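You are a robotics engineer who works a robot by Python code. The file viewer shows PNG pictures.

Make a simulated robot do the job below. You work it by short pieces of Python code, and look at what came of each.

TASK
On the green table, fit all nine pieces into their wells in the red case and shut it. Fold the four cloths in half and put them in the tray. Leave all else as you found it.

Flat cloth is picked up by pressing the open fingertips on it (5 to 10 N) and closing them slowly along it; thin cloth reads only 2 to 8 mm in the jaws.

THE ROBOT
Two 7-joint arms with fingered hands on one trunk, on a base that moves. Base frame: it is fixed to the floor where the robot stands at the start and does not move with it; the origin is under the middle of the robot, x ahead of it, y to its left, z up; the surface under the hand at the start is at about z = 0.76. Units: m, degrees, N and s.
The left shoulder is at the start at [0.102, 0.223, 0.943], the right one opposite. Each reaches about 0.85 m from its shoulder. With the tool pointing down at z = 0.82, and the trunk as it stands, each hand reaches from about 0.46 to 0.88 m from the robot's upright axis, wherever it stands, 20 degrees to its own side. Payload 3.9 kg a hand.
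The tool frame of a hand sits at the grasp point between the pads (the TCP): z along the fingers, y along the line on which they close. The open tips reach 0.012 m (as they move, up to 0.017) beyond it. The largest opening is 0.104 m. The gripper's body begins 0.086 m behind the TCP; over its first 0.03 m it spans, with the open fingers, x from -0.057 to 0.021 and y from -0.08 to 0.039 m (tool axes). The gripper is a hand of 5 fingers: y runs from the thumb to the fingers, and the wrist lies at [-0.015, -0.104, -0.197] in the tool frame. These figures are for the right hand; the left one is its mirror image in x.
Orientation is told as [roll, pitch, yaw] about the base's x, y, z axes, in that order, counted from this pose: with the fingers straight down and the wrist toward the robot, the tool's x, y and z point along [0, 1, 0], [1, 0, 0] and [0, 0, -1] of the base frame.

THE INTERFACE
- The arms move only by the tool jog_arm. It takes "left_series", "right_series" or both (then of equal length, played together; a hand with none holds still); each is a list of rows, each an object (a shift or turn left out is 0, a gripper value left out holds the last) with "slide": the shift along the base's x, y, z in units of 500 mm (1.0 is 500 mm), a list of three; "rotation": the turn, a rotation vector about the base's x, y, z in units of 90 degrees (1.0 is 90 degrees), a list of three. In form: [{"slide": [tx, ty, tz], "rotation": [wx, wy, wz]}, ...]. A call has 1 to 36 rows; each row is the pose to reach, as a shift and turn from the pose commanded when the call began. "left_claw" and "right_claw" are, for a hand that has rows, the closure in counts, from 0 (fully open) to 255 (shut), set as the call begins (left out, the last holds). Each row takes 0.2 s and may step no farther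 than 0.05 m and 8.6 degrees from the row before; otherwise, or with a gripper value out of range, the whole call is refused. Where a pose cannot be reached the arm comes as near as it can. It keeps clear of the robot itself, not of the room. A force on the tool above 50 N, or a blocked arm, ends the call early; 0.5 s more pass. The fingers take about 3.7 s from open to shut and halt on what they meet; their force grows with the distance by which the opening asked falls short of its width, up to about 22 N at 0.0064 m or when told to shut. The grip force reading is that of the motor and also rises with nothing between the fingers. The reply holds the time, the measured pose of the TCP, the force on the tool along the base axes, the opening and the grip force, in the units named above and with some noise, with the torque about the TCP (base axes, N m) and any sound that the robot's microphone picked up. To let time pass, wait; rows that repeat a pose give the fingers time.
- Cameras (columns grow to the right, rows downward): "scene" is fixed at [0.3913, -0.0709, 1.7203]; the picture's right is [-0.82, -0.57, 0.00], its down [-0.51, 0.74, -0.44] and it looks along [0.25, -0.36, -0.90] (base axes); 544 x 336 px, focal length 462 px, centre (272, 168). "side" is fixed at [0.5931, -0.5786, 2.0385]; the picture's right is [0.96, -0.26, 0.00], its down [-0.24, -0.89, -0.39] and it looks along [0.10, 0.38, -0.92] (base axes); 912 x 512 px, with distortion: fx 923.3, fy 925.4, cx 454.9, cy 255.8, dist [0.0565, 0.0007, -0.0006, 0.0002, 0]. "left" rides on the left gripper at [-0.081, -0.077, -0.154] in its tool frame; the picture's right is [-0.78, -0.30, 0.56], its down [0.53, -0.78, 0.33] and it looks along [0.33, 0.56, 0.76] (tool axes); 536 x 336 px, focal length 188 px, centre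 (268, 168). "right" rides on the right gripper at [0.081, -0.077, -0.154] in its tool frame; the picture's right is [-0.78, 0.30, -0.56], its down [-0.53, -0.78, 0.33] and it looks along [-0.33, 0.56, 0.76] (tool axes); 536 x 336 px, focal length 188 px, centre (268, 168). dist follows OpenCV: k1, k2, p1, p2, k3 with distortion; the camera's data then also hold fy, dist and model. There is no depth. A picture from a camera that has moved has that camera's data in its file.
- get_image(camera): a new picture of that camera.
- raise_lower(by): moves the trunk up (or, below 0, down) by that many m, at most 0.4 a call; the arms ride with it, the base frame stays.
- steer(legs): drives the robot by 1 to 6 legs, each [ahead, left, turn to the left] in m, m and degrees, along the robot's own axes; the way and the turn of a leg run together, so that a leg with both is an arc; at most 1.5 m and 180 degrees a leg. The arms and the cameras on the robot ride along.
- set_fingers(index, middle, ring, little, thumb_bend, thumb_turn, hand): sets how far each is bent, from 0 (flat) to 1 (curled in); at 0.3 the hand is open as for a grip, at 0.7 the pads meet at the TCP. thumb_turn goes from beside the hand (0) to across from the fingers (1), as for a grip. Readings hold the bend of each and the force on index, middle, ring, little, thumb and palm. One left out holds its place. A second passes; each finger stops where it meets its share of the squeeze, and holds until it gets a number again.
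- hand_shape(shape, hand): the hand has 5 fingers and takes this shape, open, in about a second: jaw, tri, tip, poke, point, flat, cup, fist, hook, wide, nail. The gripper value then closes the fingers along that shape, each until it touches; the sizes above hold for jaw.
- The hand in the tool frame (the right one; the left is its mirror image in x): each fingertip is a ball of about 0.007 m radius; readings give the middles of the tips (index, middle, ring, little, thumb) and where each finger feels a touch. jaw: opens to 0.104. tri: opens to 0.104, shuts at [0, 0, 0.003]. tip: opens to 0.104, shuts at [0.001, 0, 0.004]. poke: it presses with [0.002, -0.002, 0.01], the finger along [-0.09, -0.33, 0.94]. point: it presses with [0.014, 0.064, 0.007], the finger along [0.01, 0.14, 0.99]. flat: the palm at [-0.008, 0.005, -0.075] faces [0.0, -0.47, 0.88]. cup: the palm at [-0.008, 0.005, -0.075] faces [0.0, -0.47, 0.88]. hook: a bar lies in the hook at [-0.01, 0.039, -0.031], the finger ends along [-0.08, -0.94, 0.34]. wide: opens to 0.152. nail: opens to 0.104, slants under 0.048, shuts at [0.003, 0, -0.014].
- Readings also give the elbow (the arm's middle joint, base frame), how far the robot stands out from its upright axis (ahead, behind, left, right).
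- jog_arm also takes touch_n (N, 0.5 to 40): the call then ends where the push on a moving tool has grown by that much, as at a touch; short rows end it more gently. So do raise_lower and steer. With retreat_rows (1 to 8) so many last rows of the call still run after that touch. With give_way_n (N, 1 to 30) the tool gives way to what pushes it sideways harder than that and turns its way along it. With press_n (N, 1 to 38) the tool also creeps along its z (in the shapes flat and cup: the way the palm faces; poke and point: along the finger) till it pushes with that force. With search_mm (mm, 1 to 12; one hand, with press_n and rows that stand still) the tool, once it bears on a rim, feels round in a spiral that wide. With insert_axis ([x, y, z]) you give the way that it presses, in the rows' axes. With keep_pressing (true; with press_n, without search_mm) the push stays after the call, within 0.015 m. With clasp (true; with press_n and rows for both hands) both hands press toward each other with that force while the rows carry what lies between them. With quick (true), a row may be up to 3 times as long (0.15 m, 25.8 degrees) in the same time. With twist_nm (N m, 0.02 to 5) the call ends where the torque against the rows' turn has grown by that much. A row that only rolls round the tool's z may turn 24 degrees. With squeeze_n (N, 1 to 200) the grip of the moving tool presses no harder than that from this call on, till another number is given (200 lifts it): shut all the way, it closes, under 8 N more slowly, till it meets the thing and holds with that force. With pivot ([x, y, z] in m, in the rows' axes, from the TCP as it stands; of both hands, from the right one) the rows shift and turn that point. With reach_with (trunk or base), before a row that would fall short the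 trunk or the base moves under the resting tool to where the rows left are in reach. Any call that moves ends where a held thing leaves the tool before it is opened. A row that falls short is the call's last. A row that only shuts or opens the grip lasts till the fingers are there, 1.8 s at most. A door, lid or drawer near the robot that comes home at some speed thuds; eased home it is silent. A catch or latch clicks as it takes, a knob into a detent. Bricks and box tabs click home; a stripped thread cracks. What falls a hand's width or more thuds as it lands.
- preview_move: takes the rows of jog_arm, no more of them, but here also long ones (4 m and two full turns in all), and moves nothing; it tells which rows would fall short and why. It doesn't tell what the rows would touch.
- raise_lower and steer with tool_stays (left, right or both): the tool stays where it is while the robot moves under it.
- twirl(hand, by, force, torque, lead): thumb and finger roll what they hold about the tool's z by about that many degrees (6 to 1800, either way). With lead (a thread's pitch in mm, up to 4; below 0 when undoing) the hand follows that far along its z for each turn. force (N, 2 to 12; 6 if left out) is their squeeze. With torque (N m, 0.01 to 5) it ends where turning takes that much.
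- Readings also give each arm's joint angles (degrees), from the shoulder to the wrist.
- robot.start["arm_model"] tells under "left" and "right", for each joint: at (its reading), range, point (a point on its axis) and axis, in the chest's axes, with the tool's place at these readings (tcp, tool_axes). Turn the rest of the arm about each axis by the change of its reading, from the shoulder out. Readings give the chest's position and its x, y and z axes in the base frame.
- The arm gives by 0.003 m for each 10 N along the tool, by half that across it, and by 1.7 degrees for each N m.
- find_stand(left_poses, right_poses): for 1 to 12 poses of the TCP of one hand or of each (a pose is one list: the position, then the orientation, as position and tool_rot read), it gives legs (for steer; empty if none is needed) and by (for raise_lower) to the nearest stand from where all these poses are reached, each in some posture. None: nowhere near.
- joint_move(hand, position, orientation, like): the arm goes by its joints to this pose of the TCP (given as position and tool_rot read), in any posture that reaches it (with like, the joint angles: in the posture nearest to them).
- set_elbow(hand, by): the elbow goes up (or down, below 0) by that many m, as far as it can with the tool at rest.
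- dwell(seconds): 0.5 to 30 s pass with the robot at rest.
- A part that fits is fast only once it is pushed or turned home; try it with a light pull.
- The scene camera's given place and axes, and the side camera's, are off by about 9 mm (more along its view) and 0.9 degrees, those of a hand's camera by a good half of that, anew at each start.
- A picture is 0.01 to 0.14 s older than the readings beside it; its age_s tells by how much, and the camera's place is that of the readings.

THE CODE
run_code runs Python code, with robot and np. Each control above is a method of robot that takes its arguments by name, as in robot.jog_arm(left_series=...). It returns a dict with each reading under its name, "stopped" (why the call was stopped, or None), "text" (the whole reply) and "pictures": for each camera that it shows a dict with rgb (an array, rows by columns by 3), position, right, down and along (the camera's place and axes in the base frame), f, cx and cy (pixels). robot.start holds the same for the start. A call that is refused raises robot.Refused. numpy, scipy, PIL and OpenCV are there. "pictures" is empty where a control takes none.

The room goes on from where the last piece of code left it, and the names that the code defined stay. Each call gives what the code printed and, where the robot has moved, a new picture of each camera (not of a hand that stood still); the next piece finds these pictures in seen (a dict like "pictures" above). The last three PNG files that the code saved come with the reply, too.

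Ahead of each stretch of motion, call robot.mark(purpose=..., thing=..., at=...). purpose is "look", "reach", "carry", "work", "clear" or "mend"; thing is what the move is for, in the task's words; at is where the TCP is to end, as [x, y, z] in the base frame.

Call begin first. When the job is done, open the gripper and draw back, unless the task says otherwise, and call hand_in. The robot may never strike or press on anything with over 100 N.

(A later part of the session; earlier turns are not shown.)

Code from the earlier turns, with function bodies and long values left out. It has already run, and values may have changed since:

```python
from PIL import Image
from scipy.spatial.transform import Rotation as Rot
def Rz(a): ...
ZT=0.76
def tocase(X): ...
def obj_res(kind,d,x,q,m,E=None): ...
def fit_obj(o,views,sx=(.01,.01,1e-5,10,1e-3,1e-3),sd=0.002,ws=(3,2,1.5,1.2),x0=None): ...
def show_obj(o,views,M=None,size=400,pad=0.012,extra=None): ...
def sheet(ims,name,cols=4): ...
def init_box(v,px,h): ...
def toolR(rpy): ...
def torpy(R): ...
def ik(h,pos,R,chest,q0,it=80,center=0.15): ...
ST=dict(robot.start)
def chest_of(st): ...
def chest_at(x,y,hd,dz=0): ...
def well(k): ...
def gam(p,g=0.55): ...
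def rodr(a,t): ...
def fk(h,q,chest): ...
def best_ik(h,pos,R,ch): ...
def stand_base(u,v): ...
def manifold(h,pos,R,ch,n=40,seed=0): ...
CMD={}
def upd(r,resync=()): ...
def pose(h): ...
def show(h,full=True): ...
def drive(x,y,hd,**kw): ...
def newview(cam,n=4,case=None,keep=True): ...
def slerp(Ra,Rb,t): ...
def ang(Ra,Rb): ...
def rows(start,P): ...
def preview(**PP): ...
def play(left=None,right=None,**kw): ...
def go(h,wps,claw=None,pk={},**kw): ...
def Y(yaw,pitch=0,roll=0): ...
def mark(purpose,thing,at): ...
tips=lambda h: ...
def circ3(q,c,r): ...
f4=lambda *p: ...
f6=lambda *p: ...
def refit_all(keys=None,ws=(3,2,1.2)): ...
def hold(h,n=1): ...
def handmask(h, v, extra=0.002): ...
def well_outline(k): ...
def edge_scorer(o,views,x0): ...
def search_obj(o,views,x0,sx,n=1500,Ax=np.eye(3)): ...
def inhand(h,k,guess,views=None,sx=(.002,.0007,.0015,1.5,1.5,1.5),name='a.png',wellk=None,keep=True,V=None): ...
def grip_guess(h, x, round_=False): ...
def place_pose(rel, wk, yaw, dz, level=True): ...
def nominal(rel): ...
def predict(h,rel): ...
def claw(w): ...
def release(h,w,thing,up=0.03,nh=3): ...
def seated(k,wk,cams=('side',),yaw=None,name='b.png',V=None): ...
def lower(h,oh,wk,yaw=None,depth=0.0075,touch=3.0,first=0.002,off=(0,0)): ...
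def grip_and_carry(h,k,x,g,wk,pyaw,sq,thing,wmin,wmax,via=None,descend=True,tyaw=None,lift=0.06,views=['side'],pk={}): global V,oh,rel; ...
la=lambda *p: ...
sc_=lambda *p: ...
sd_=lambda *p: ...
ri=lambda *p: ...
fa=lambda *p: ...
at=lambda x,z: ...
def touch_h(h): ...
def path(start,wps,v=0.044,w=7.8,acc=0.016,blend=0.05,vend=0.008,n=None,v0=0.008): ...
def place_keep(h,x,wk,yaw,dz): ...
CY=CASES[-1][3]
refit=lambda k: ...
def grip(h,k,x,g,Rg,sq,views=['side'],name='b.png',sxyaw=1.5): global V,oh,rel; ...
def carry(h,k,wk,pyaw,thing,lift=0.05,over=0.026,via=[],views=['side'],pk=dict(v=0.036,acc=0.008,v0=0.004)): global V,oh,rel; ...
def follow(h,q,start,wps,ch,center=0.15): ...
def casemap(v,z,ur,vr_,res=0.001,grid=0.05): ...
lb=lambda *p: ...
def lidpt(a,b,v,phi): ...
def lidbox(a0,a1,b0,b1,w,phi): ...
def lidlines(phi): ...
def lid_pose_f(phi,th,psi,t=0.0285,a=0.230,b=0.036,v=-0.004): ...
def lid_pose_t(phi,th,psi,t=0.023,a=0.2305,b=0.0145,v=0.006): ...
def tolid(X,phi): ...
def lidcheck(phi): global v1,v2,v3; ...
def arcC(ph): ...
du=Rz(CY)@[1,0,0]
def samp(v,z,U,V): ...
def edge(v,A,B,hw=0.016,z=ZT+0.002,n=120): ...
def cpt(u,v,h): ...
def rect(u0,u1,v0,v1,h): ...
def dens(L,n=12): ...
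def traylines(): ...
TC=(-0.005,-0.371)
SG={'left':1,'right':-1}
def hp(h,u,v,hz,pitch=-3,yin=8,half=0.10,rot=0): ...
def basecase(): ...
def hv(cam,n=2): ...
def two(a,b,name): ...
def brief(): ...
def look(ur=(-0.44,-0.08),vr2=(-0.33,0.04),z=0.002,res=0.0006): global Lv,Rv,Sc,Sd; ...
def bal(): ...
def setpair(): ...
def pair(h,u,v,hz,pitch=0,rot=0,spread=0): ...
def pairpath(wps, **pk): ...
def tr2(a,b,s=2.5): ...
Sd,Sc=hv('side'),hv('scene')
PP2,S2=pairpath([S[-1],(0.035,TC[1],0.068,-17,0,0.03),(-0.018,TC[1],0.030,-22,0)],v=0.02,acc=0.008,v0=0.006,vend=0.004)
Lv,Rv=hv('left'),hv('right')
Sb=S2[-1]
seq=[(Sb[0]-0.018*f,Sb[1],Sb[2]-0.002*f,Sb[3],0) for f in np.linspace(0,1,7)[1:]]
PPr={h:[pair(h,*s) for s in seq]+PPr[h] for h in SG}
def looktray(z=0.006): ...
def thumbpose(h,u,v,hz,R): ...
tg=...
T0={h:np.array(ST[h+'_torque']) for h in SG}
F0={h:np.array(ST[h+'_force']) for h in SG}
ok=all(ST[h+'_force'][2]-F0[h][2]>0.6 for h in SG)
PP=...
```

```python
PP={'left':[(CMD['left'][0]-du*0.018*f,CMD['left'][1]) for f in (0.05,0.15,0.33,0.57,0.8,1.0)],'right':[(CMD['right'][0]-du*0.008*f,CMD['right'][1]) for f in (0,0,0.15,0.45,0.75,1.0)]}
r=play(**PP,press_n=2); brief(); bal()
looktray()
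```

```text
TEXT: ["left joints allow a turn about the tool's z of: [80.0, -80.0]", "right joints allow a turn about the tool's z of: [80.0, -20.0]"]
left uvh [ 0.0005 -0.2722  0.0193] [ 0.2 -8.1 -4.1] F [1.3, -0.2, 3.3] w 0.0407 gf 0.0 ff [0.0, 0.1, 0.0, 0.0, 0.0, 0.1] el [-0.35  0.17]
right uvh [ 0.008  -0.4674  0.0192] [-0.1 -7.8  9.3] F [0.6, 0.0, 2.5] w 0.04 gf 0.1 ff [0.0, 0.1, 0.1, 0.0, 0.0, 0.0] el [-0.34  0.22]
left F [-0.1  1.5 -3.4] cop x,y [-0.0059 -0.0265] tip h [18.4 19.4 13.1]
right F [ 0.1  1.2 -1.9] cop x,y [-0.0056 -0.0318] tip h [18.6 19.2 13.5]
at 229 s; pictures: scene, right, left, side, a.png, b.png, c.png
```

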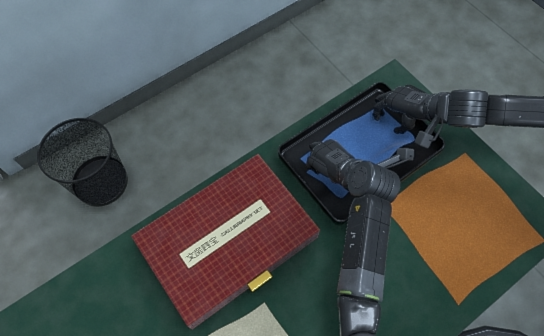

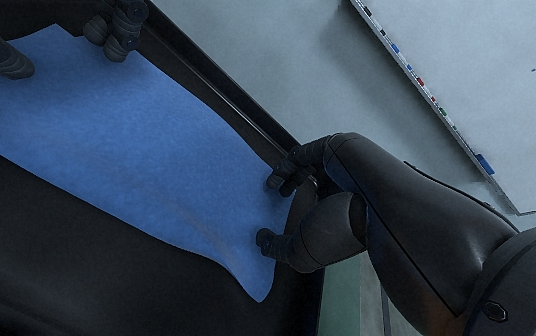

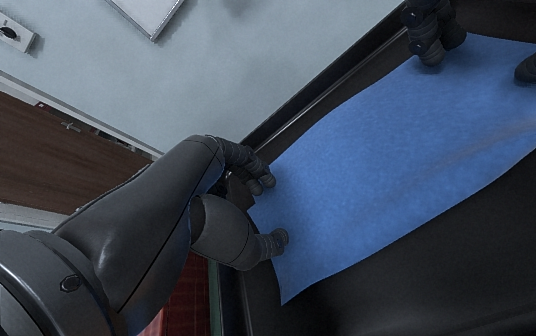

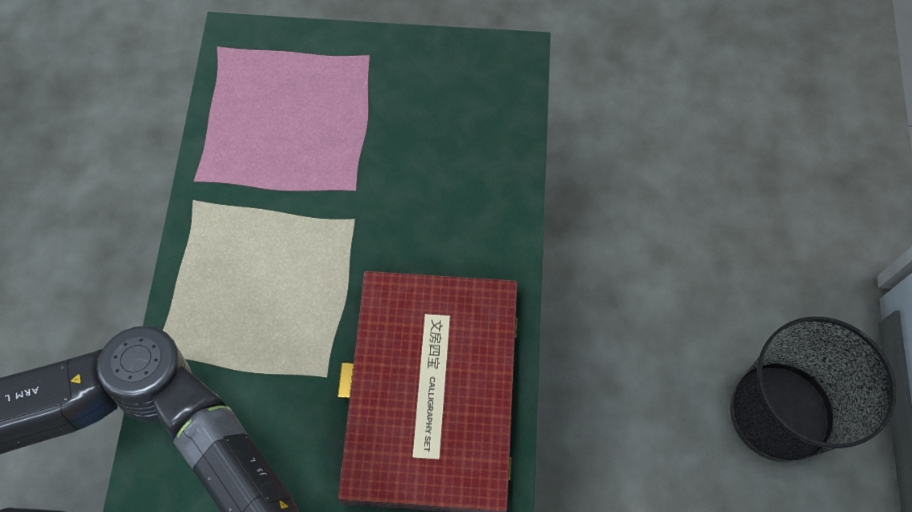

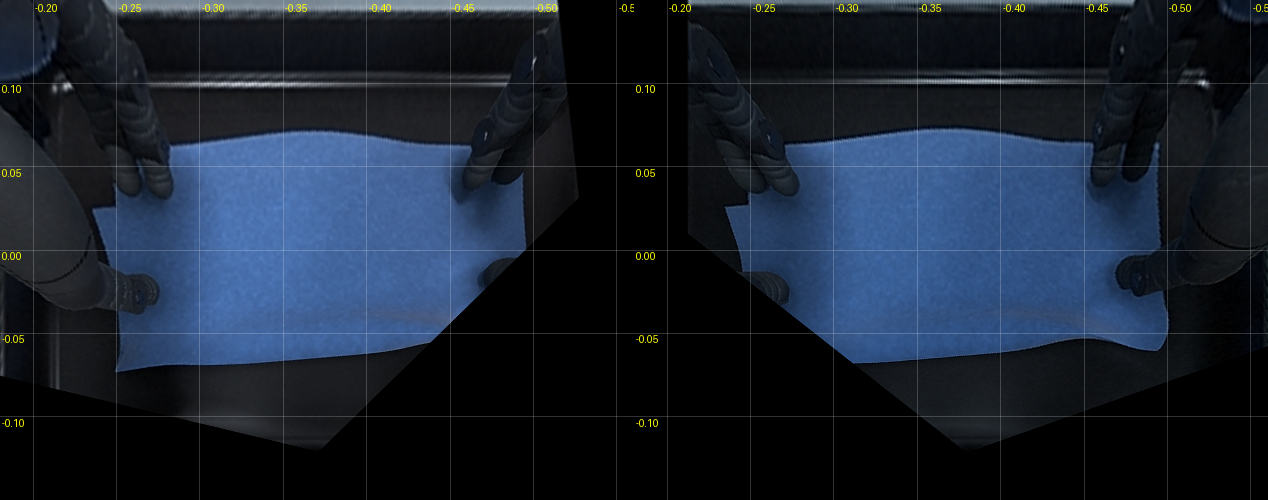

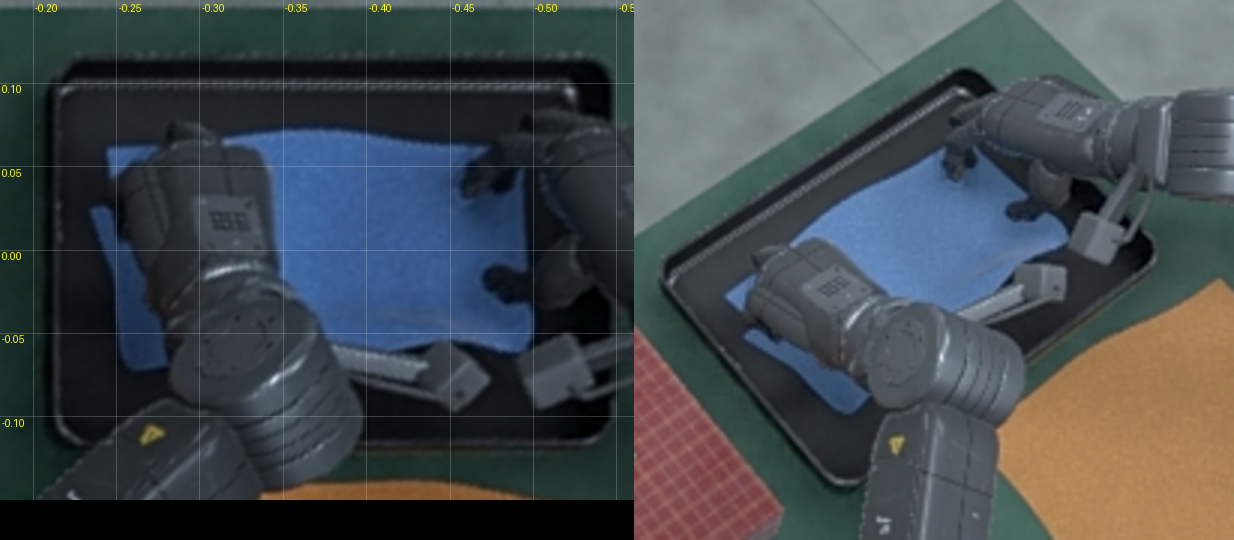

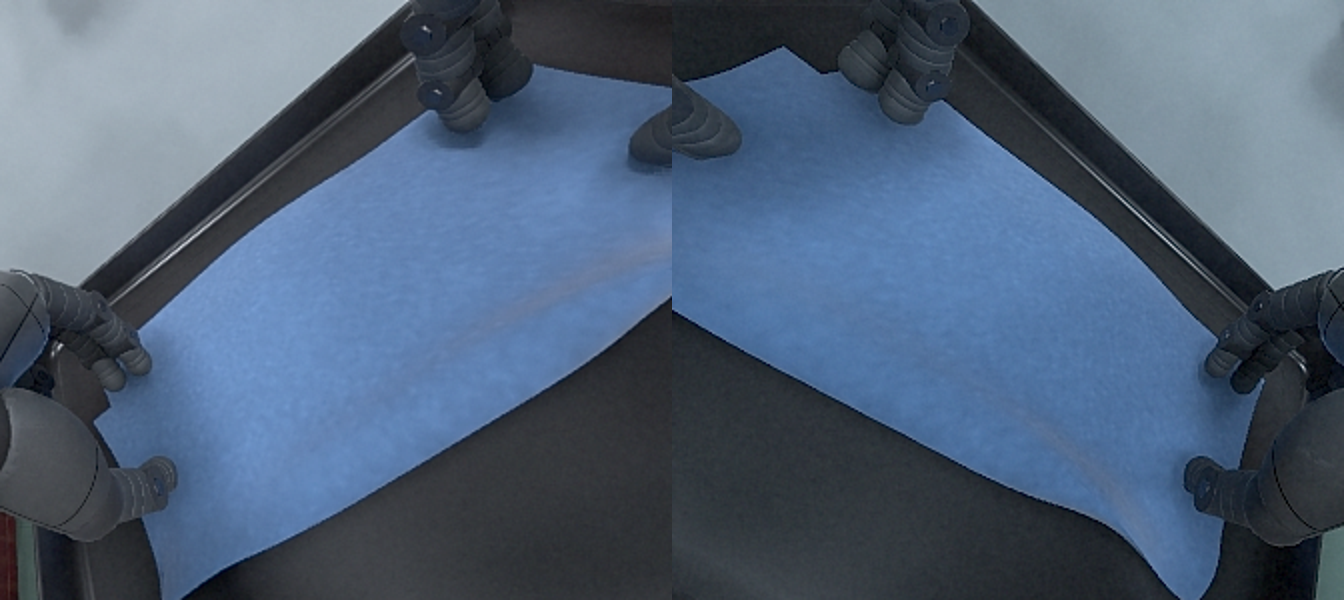

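```python
Lv,Rv=hv('left',4),hv('right',4)
two(casemap(Lv,ZT+0.005,(-0.09,0.08),(-0.31,-0.19),0.0002,0.01),casemap(Rv,ZT+0.005,(-0.09,0.08),(-0.31,-0.19),0.0002,0.01),'a.png')
for h in SG: print(np.round(tocase(tips(h))+[0,0,0.018],4).tolist())
```

```text
[[0.0274, -0.2824, 0.0183], [0.0282, -0.265, 0.0193], [-0.0123, -0.2459, 0.0724], [-0.0131, -0.2345, 0.0795], [-0.0262, -0.27, 0.0131]]
[[0.0334, -0.4543, 0.0186], [0.0358, -0.4721, 0.0191], [-0.0026, -0.4939, 0.0743], [-0.002, -0.5052, 0.0791], [-0.0174, -0.4717, 0.0134]]
at 229 s; pictures: a.png
```

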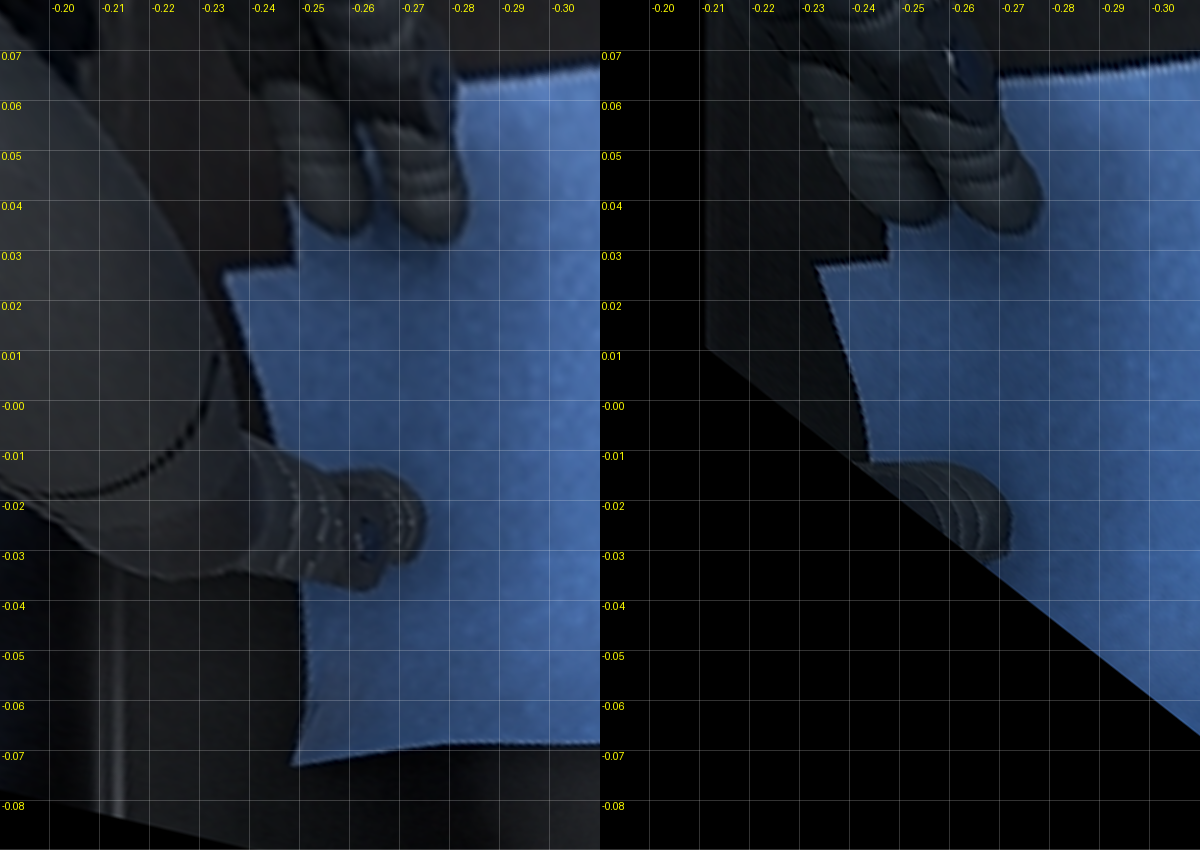

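```python
TT=np.array([[-0.0087,0.0272,0.004],[0.0088,0.0274,0.004],[0.0001,-0.0279,0.0028]])
print(ST['left_fingertips'])
for rl in (-16,16):
  for pt in (0,):
    R_=Y(CY+13,pitch=pt,roll=rl); p_=cpt(0.0205,-0.2412,0.0098)-R_@TT[1]
    print(rl,pt,np.round(tocase(TT@R_.T+p_)+[0,0,0.018],4).tolist(),'wrist',np.round(tocase(p_+R_@[0.015,-0.104,-0.197])+[0,0,0.018],3))
```

```text
[[-0.0083, 0.0271, 0.0048], [0.0091, 0.0268, 0.0038], [0.0255, -0.007, -0.0546], [0.0369, -0.0076, -0.0618], [0.0003, -0.0274, 0.0024]]
-16 0 [[0.0241, -0.2576, 0.0146], [0.0205, -0.2412, 0.0098], [-0.0316, -0.2615, 0.0133]] wrist [-0.121 -0.211  0.201]
16 0 [[0.0241, -0.2576, 0.0049], [0.0205, -0.2412, 0.0098], [-0.0314, -0.2621, 0.0085]] wrist [-0.096 -0.319  0.205]
at 229 s; pictures: none, as the robot has not moved
```

```python
R_=Y(CY+13,pitch=0,roll=-16); p_=cpt(0.0205,-0.2412,0.0098)-R_@TT[1]
p0,R0_=CMD['left']
PL=path(CMD['left'],[(p0+[0,0,0.012],R0_,0.006),(p_+[0,0,0.014],slerp(R0_,R_,0.9),0.006),(p_+[0,0,0.004],R_)],v=0.02,w=6,acc=0.01)
print(len(PL)); preview(left=PL)
mark('mend','blue cloth',p_)
r=play(left=PL); brief(); print(np.round(tocase(tips('left'))+[0,0,0.018],4).tolist())
T0['left']=np.array(ST['left_torque']); F0['left']=np.array(ST['left_force'])
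Lv,Rv=hv('left',3),hv('right',3)
two(casemap(Lv,ZT+0.005,(-0.09,0.08),(-0.31,-0.19),0.0002,0.01),casemap(Rv,ZT+0.005,(-0.09,0.08),(-0.31,-0.19),0.0002,0.01),'a.png')
two(Image.fromarray(gam(Lv['p'],0.7)['rgb']).crop((170,130,330,310)).resize((640,720),Image.BICUBIC),Image.fromarray(gam(Rv['p'],0.7)['rgb']).crop((0,0,160,180)).resize((640,720),Image.BICUBIC),'c.png')
```

```text
6
every row is in reach
left fingertips at the last pose, as now bent (base frame): [[0.587, -0.514, 0.779], [0.589, -0.497, 0.774], [0.559, -0.461, 0.826], [0.559, -0.448, 0.829], [0.533, -0.499, 0.777]]
TEXT: ["left joints allow a turn about the tool's z of: [90.0, -70.0]"]
left uvh [-0.0054 -0.2546  0.0187] [-16.2   0.1  12.8] F [0.0, 0.1, -0.3] w 0.0414 gf 0.0 ff [0.0, 0.0, 0.0, 0.0, 0.0, 0.0] el [-0.36  0.15]
right uvh [ 0.0078 -0.4675  0.0196] [-0.1 -7.7  9.3] F [0.9, 0.0, 2.9] w 0.0407 gf 0.1 ff [0.0, 0.1, 0.0, 0.0, 0.0, 0.0] el [-0.34  0.22]
[[0.023, -0.2577, 0.0163], [0.019, -0.2412, 0.0125], [-0.021, -0.2174, 0.064], [-0.0244, -0.2049, 0.0678], [-0.0321, -0.261, 0.0163]]
at 231 s; pictures: scene, left, side, a.png, c.png
```

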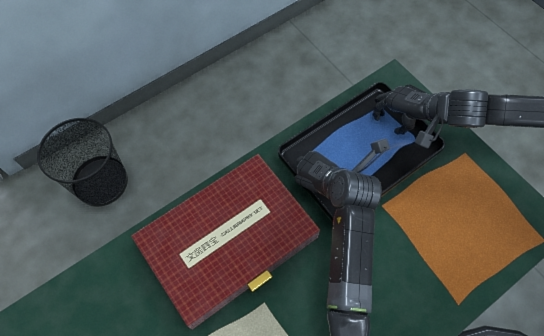

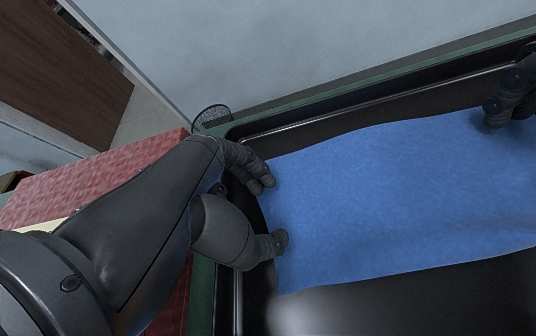

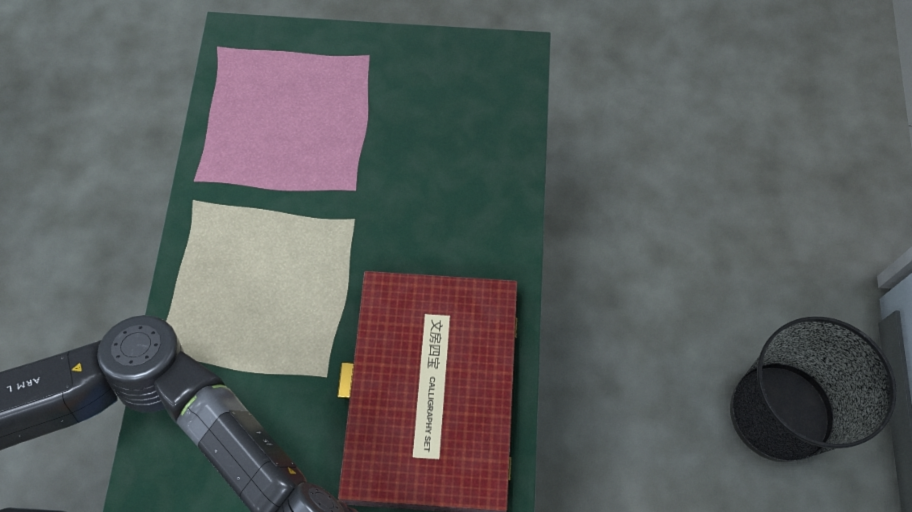

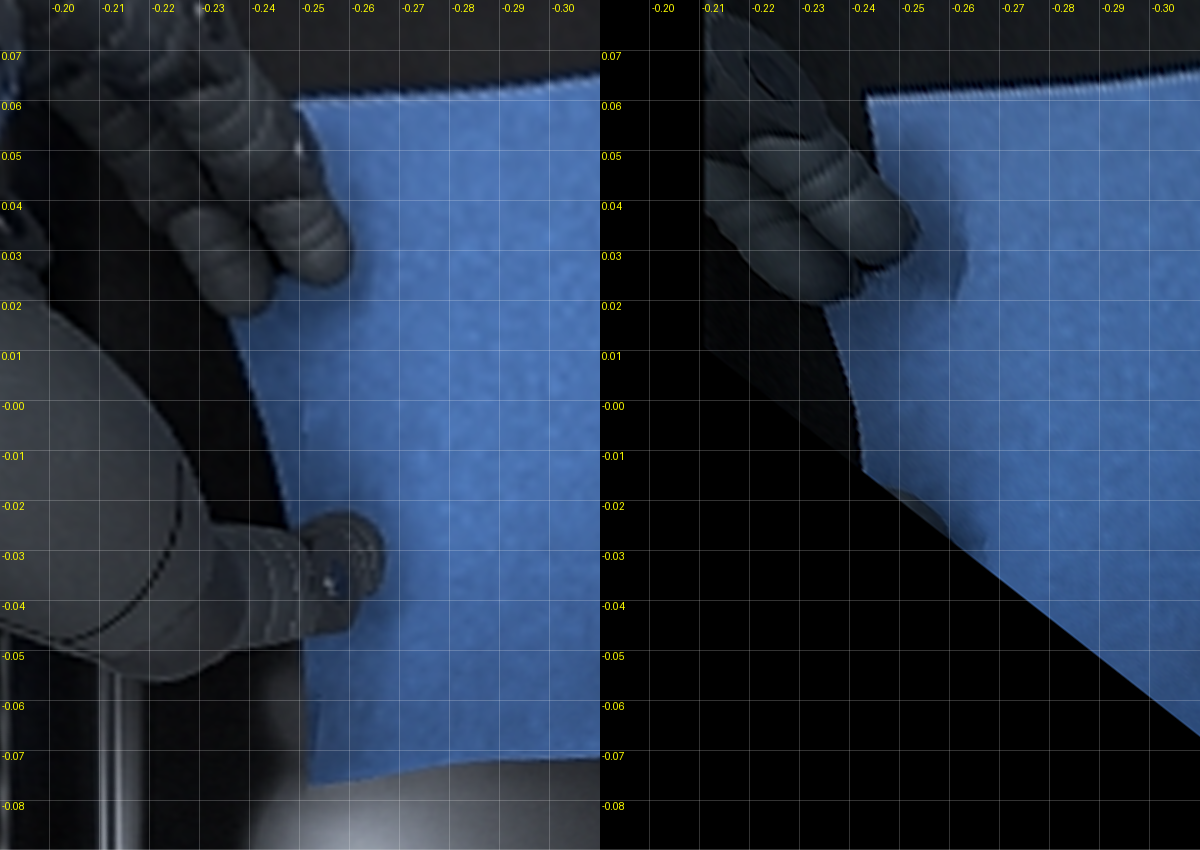

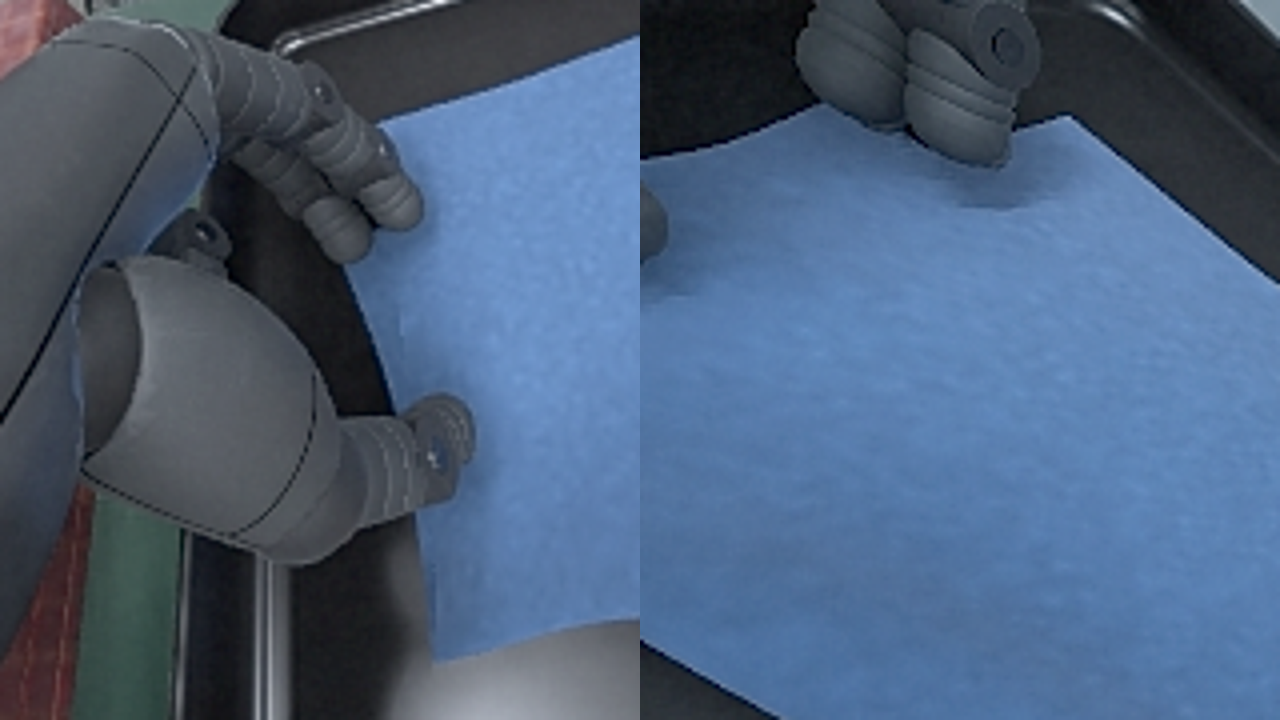

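```python
p0,R_=CMD['left']
r=play(left=[(p0-[0,0,0.0015],R_)]*4,press_n=5,insert_axis=[0,0,-1]); brief()
def cop(h):
    F=Rz(CY).T@(np.array(ST[h+'_force'])-F0[h]); T=Rz(CY).T@(np.array(ST[h+'_torque'])-T0[h]); c=tocase(pose(h)[0])
    print(h,'F',np.round(F,1),'cop u,v',np.round([c[0]-T[1]/F[2],c[1]+T[0]/F[2]],4),'tips',np.round(tocase(tips(h)[[0,1,4]])+[0,0,0.018],4).tolist(),ST[h+'_finger forces'])
cop('left')
```

```text
TEXT: ["left joints allow a turn about the tool's z of: [90.0, -70.0]"]
left uvh [-0.0042 -0.2535  0.0166] [-16.2  -0.6  12.8] F [0.7, 1.0, 7.7] w 0.0403 gf 0.1 ff [0.0, 5.8, 0.0, 0.1, 0.0, 0.0] el [-0.36  0.15]
right uvh [ 0.0075 -0.4675  0.0193] [-0.1 -7.7  9.3] F [0.3, 0.3, 2.7] w 0.0407 gf 0.0 ff [0.1, 0.0, 0.1, 0.0, 0.0, 0.1] el [-0.34  0.22]
left F [0.4 1.1 8. ] cop u,v [ 0.0209 -0.2421] tips [[0.0243, -0.2566, 0.0146], [0.0195, -0.2402, 0.0109], [-0.0308, -0.26, 0.0139]] [0.0, 5.8, 0.0, 0.1, 0.0, 0.0]
at 232 s; pictures: scene, side
```

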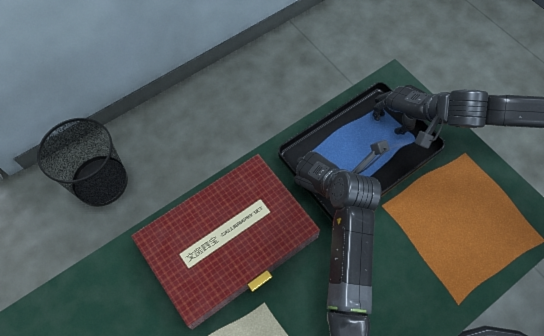

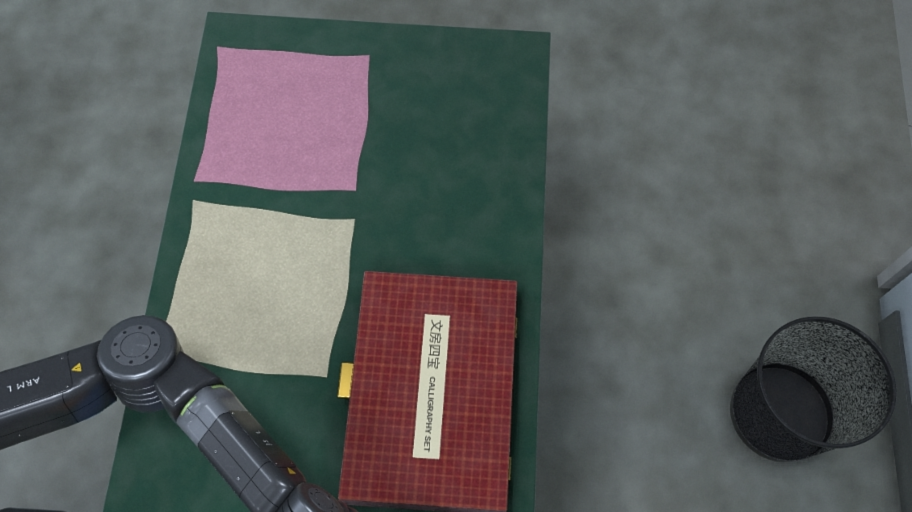

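```python
p0,R0_=CMD['left']; tm=np.array(ST['left_fingertips'][1]); piv=p0+R0_@tm
Ry_=lambda a: Rz(CY+13)@Rot.from_euler('y',a,degrees=True).as_matrix()@Rz(CY+13).T
PL=[(piv-Ry_(a)@R0_@tm,Ry_(a)@R0_) for a in (-0.8,-1.5,-1.5,-1.5)]
r=play(left=PL,press_n=5,insert_axis=[0,0,-1]); brief(); cop('left')
```

```text
TEXT: ["left joints allow a turn about the tool's z of: [90.0, -70.0]"]
left uvh [-0.005  -0.2537  0.0167] [-16.3  -1.9  13. ] F [-0.7, 1.3, 5.4] w 0.04 gf 0.0 ff [0.0, 4.1, 0.1, 0.0, 0.0, 0.1] el [-0.36  0.15]
right uvh [ 0.0074 -0.4675  0.0197] [-0.1 -7.7  9.3] F [0.0, 0.3, 3.6] w 0.0396 gf 0.0 ff [0.0, 0.1, 0.0, 0.0, 0.0, 0.0] el [-0.34  0.22]
left F [-1.1  0.9  5.7] cop u,v [ 0.0176 -0.2439] tips [[0.0236, -0.2566, 0.0153], [0.0188, -0.2403, 0.0115], [-0.0315, -0.2602, 0.0134]] [0.0, 4.1, 0.1, 0.0, 0.0, 0.1]
at 233 s; pictures: scene, side
```

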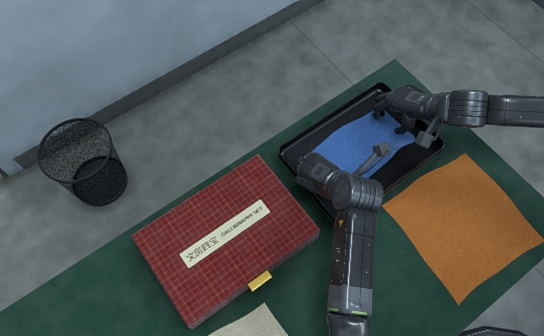

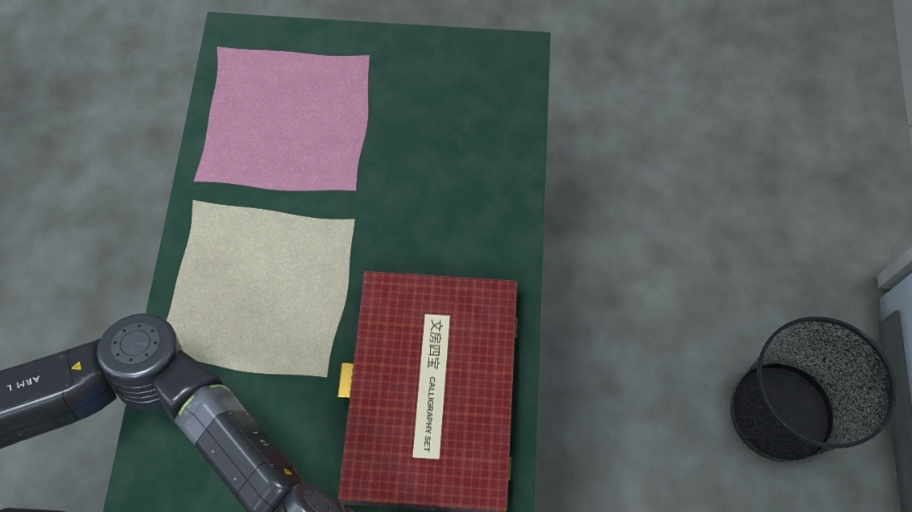

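```python
p_,R_=pose('left'); print(r.get('left_touch'),[None if t is None else np.round(tocase(R_@np.array(t)+p_)+[0,0,0.018],4) for t in r.get('left_touch',[])])
Lv,Rv=hv('left',4),hv('right',4)
two(casemap(Lv,ZT+0.005,(-0.03,0.07),(-0.29,-0.21),0.000125,0.01),casemap(Rv,ZT+0.005,(-0.03,0.07),(-0.29,-0.21),0.000125,0.01),'a.png')
two(Image.fromarray(gam(Lv['p'],0.6)['rgb']).crop((225,150,305,240)).resize((640,720),Image.BICUBIC),Image.fromarray(gam(Rv['p'],0.6)['rgb']).crop((25,0,125,112)).resize((640,720),Image.BICUBIC),'c.png')
```

```text
[None, [0.0132, 0.025, 0.012], None, None, None] [None, array([ 0.0177, -0.2389,  0.0023]), None, None, None]
at 233 s; pictures: a.png, c.png
```

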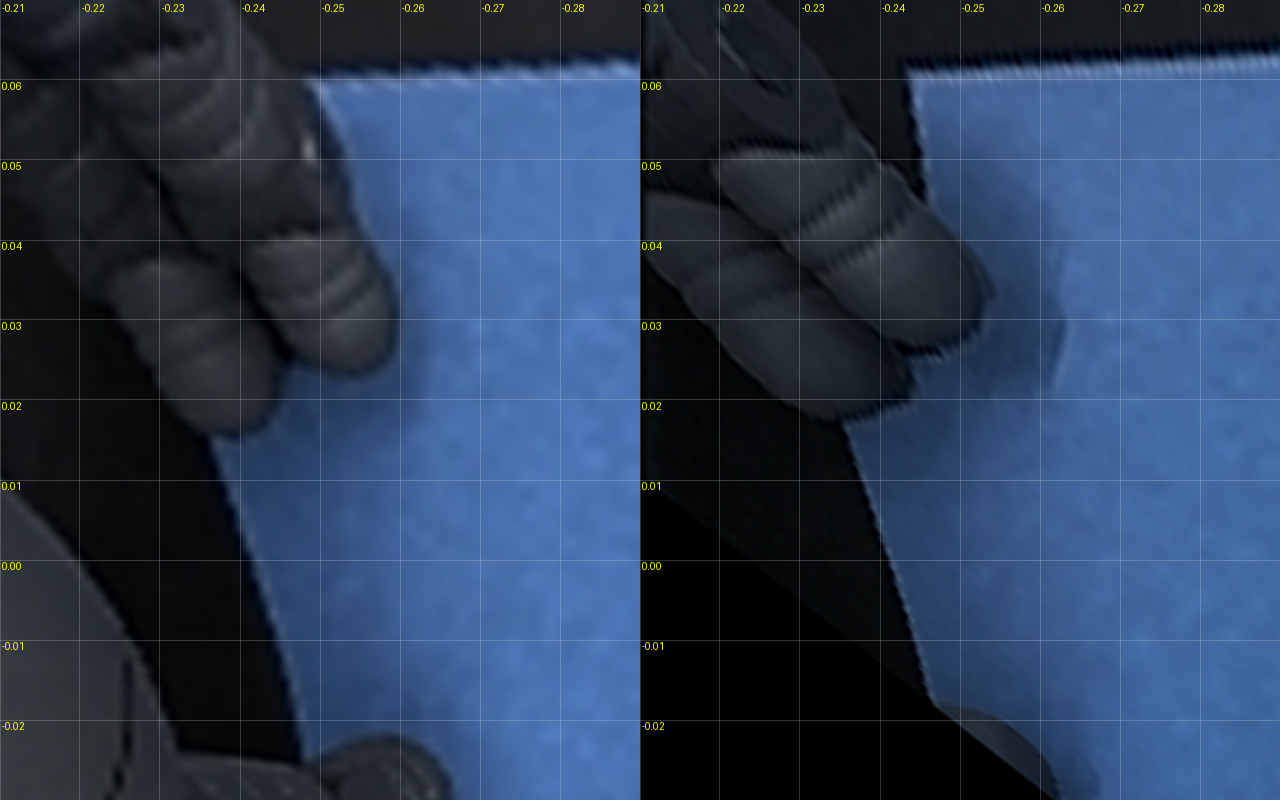

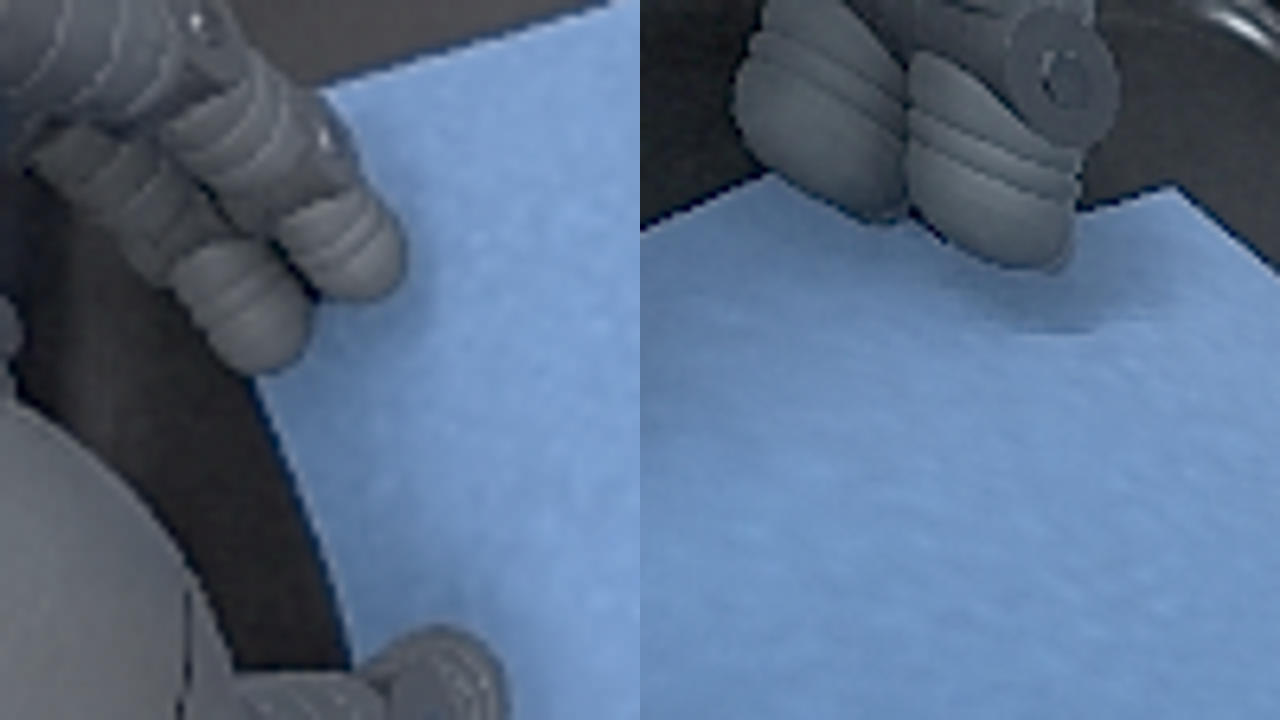

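```python
p0,R0_=CMD['left']; tm=np.array(ST['left_fingertips'][1]); piv=p0+R0_@tm
r=play(left=[(piv-Ry_(a)@R0_@tm,Ry_(a)@R0_) for a in (-0.6,-1.0)]); cop('left')
def spread(dw,da,n,dz=0):
    p0,R0_=CMD['left']; tm=np.array(ST['left_fingertips'][1]); piv=p0+R0_@tm; w=ST['left_grip_width']; PL=[]
    for i in range(1,n+1):
        f=min(1,i*0.2*0.028/dw); Rn=Ry_(da*f)@R0_; PL.append((piv+[0,0,dz*f]-Rn@(tm+[0,dw*f/2,0]),Rn))
    return play(left=PL,left_claw=claw(w+dw))
r=spread(0.012,0.4,3); brief(); cop('left')
def sliver():
    global Lv,Rv
    Lv,Rv=hv('left',3),hv('right',3)
    two(casemap(Lv,ZT+0.005,(-0.11,0.08),(-0.34,-0.2),0.00025,0.01),casemap(Rv,ZT+0.005,(-0.11,0.08),(-0.34,-0.2),0.00025,0.01),'a.png')
    two(Image.fromarray(gam(Lv['p'],0.7)['rgb']).crop((200,36,536,336)).resize((672,600),Image.BICUBIC),Image.fromarray(gam(Rv['p'],0.7)['rgb']).crop((0,0,336,300)).resize((672,600),Image.BICUBIC),'c.png')
sliver()
```

```text
TEXT: ["left joints allow a turn about the tool's z of: [90.0, -80.0]"]
left F [-1.6 -0.2  6.6] cop u,v [-0.0032 -0.2552] tips [[0.0235, -0.2572, 0.0155], [0.0196, -0.2404, 0.0117], [-0.0316, -0.2608, 0.0131]] [0.0, 2.7, 0.0, 0.1, 0.0, 0.0]
TEXT: ["left joints allow a turn about the tool's z of: [90.0, -80.0]"]
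left uvh [-0.0105 -0.2554  0.016 ] [-16.5  -2.2  13.1] F [1.8, -0.6, 5.4] w 0.0544 gf 0.0 ff [0.0, 1.7, 0.0, 0.1, 0.0, 0.0] el [-0.36  0.15]
right uvh [ 0.0075 -0.4675  0.0196] [-0.1 -7.7  9.3] F [-0.2, 0.4, 3.3] w 0.0396 gf 0.0 ff [0.1, 0.1, 0.0, 0.0, 0.1, 0.1] el [-0.34  0.22]
left F [ 1.9 -0.1  5.7] cop u,v [-0.0205 -0.2589] tips [[0.0241, -0.2573, 0.0164], [0.0208, -0.2406, 0.0101], [-0.0459, -0.2661, 0.0119]] [0.0, 1.7, 0.0, 0.1, 0.0, 0.0]
at 235 s; pictures: scene, left, side, a.png, c.png
```

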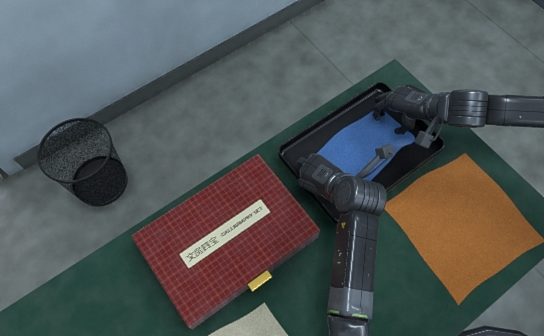

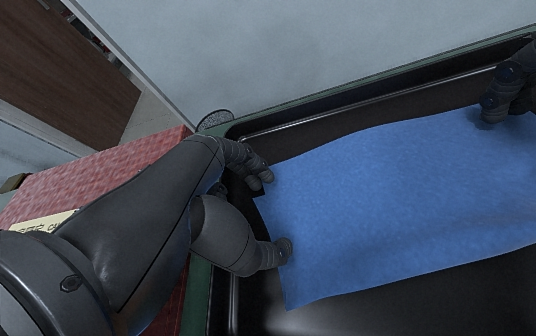

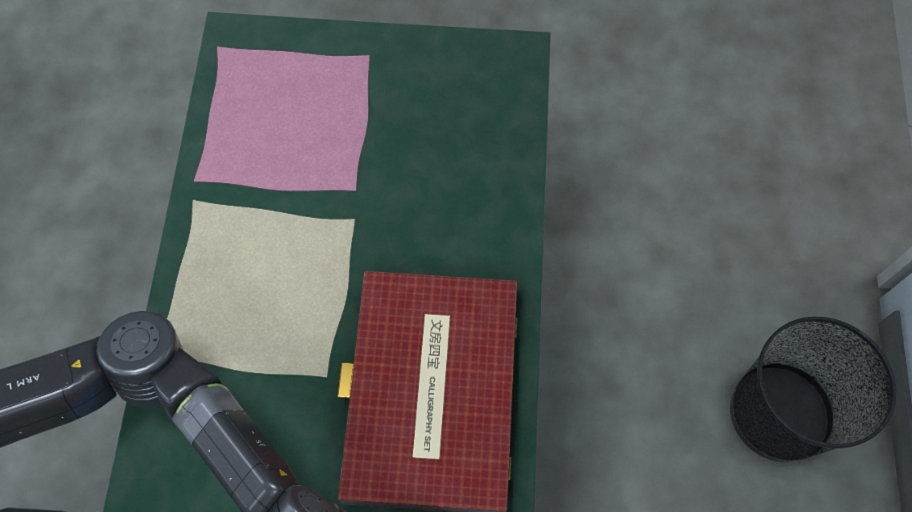

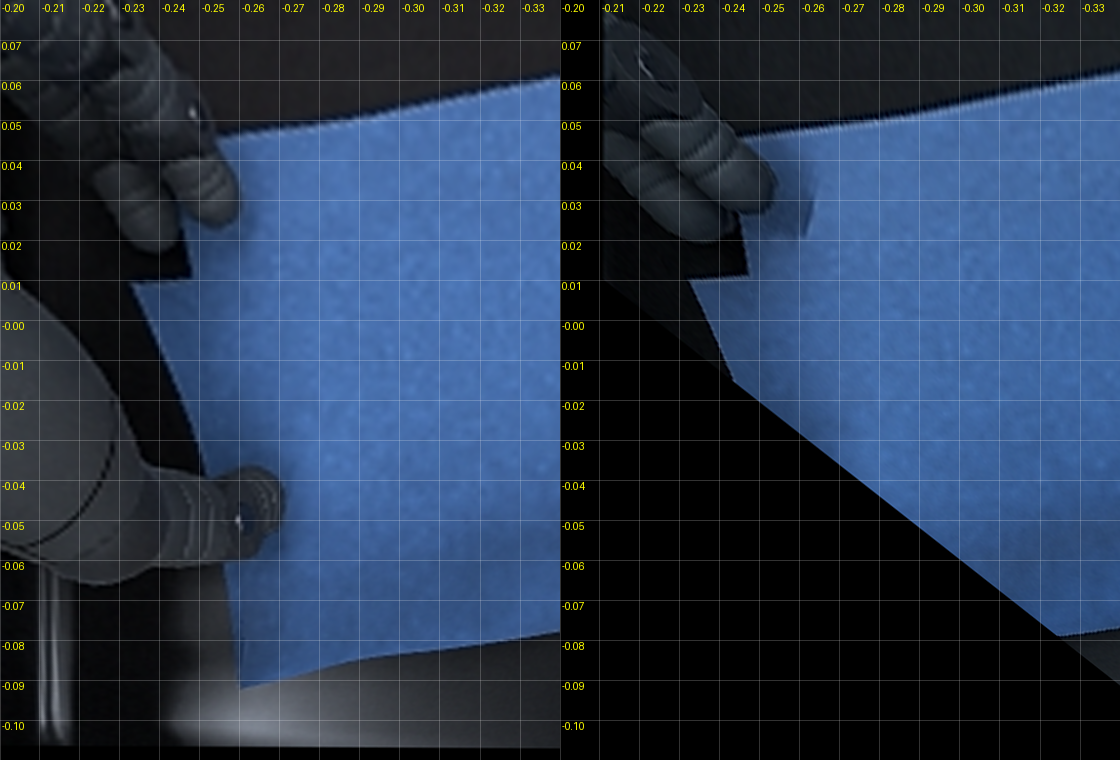

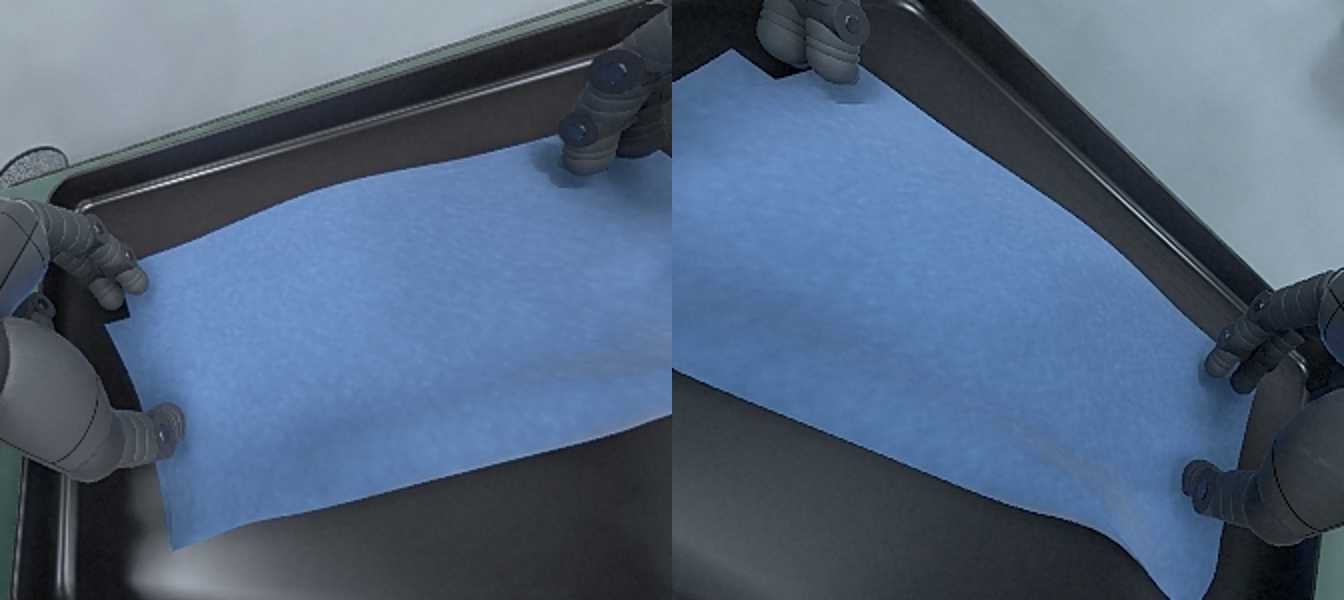

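```python
p0,R0_=CMD['left']; tt=np.array(ST['left_fingertips'][4]); th0=p0+R0_@tt; w0=ST['left_grip_width']; dw=w0-0.029
th1=cpt(-0.016,-0.2642,th0[2]-ZT+0.0003); PL=[]
R1_=Rz(-3)@Ry_(-4.5)@R0_
for i,f in enumerate((0.05,0.2,0.42,0.65,0.85,0.97,1.0)):
    g=min(1,(i+1)*0.2*0.028/dw); Rn=slerp(R0_,R1_,min(1,(i+1)/2.5))
    PL.append((th0+(th1-th0)*f-Rn@(tt+[0,dw*g/2,0]),Rn))
mark('mend','blue cloth',PL[-1][0])
r=play(left=PL,left_claw=claw(0.029)); brief(); cop('left'); print(ST['left_fingertips'])
def sliver(ur=(-0.09,0.09)):
    global Lv,Rv
    Lv,Rv=hv('left',3),hv('right',3)
    two(casemap(Lv,ZT+0.005,ur,(-0.33,-0.2),0.00022,0.01),casemap(Rv,ZT+0.005,ur,(-0.33,-0.2),0.00022,0.01),'a.png')
    two(Image.fromarray(gam(Lv['p'],0.7)['rgb']).crop((200,36,536,336)).resize((672,600),Image.BICUBIC),Image.fromarray(gam(Rv['p'],0.7)['rgb']).crop((0,0,336,300)).resize((672,600),Image.BICUBIC),'c.png')
sliver()
```

```text
TEXT: ["left joints allow a turn about the tool's z of: [90.0, -80.0]"]
left uvh [ 0.0062 -0.2584  0.018 ] [-16.6  -6.3   9.9] F [-0.6, 1.1, 6.2] w 0.0278 gf 0.0 ff [0.0, 0.0, 0.0, 0.1, 0.1, 0.0] el [-0.36  0.14]
right uvh [ 0.0076 -0.4675  0.0196] [-0.1 -7.8  9.3] F [0.1, 0.2, 2.4] w 0.0403 gf 0.1 ff [0.0, 0.0, 0.1, 0.1, 0.1, 0.0] el [-0.34  0.22]
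left F [-0.9  0.7  6.5] cop u,v [-0.016  -0.2694] tips [[0.0289, -0.2642, 0.0192], [0.0263, -0.2469, 0.0144], [-0.0162, -0.2629, 0.0123]] [0.0, 0.0, 0.0, 0.1, 0.1, 0.0]
[[-0.0089, 0.0214, 0.0039], [0.0092, 0.0213, 0.0035], [0.0255, -0.007, -0.0546], [0.0361, -0.0078, -0.0621], [0.0003, -0.0233, 0.0032]]
at 237 s; pictures: scene, left, side, a.png, c.png
```

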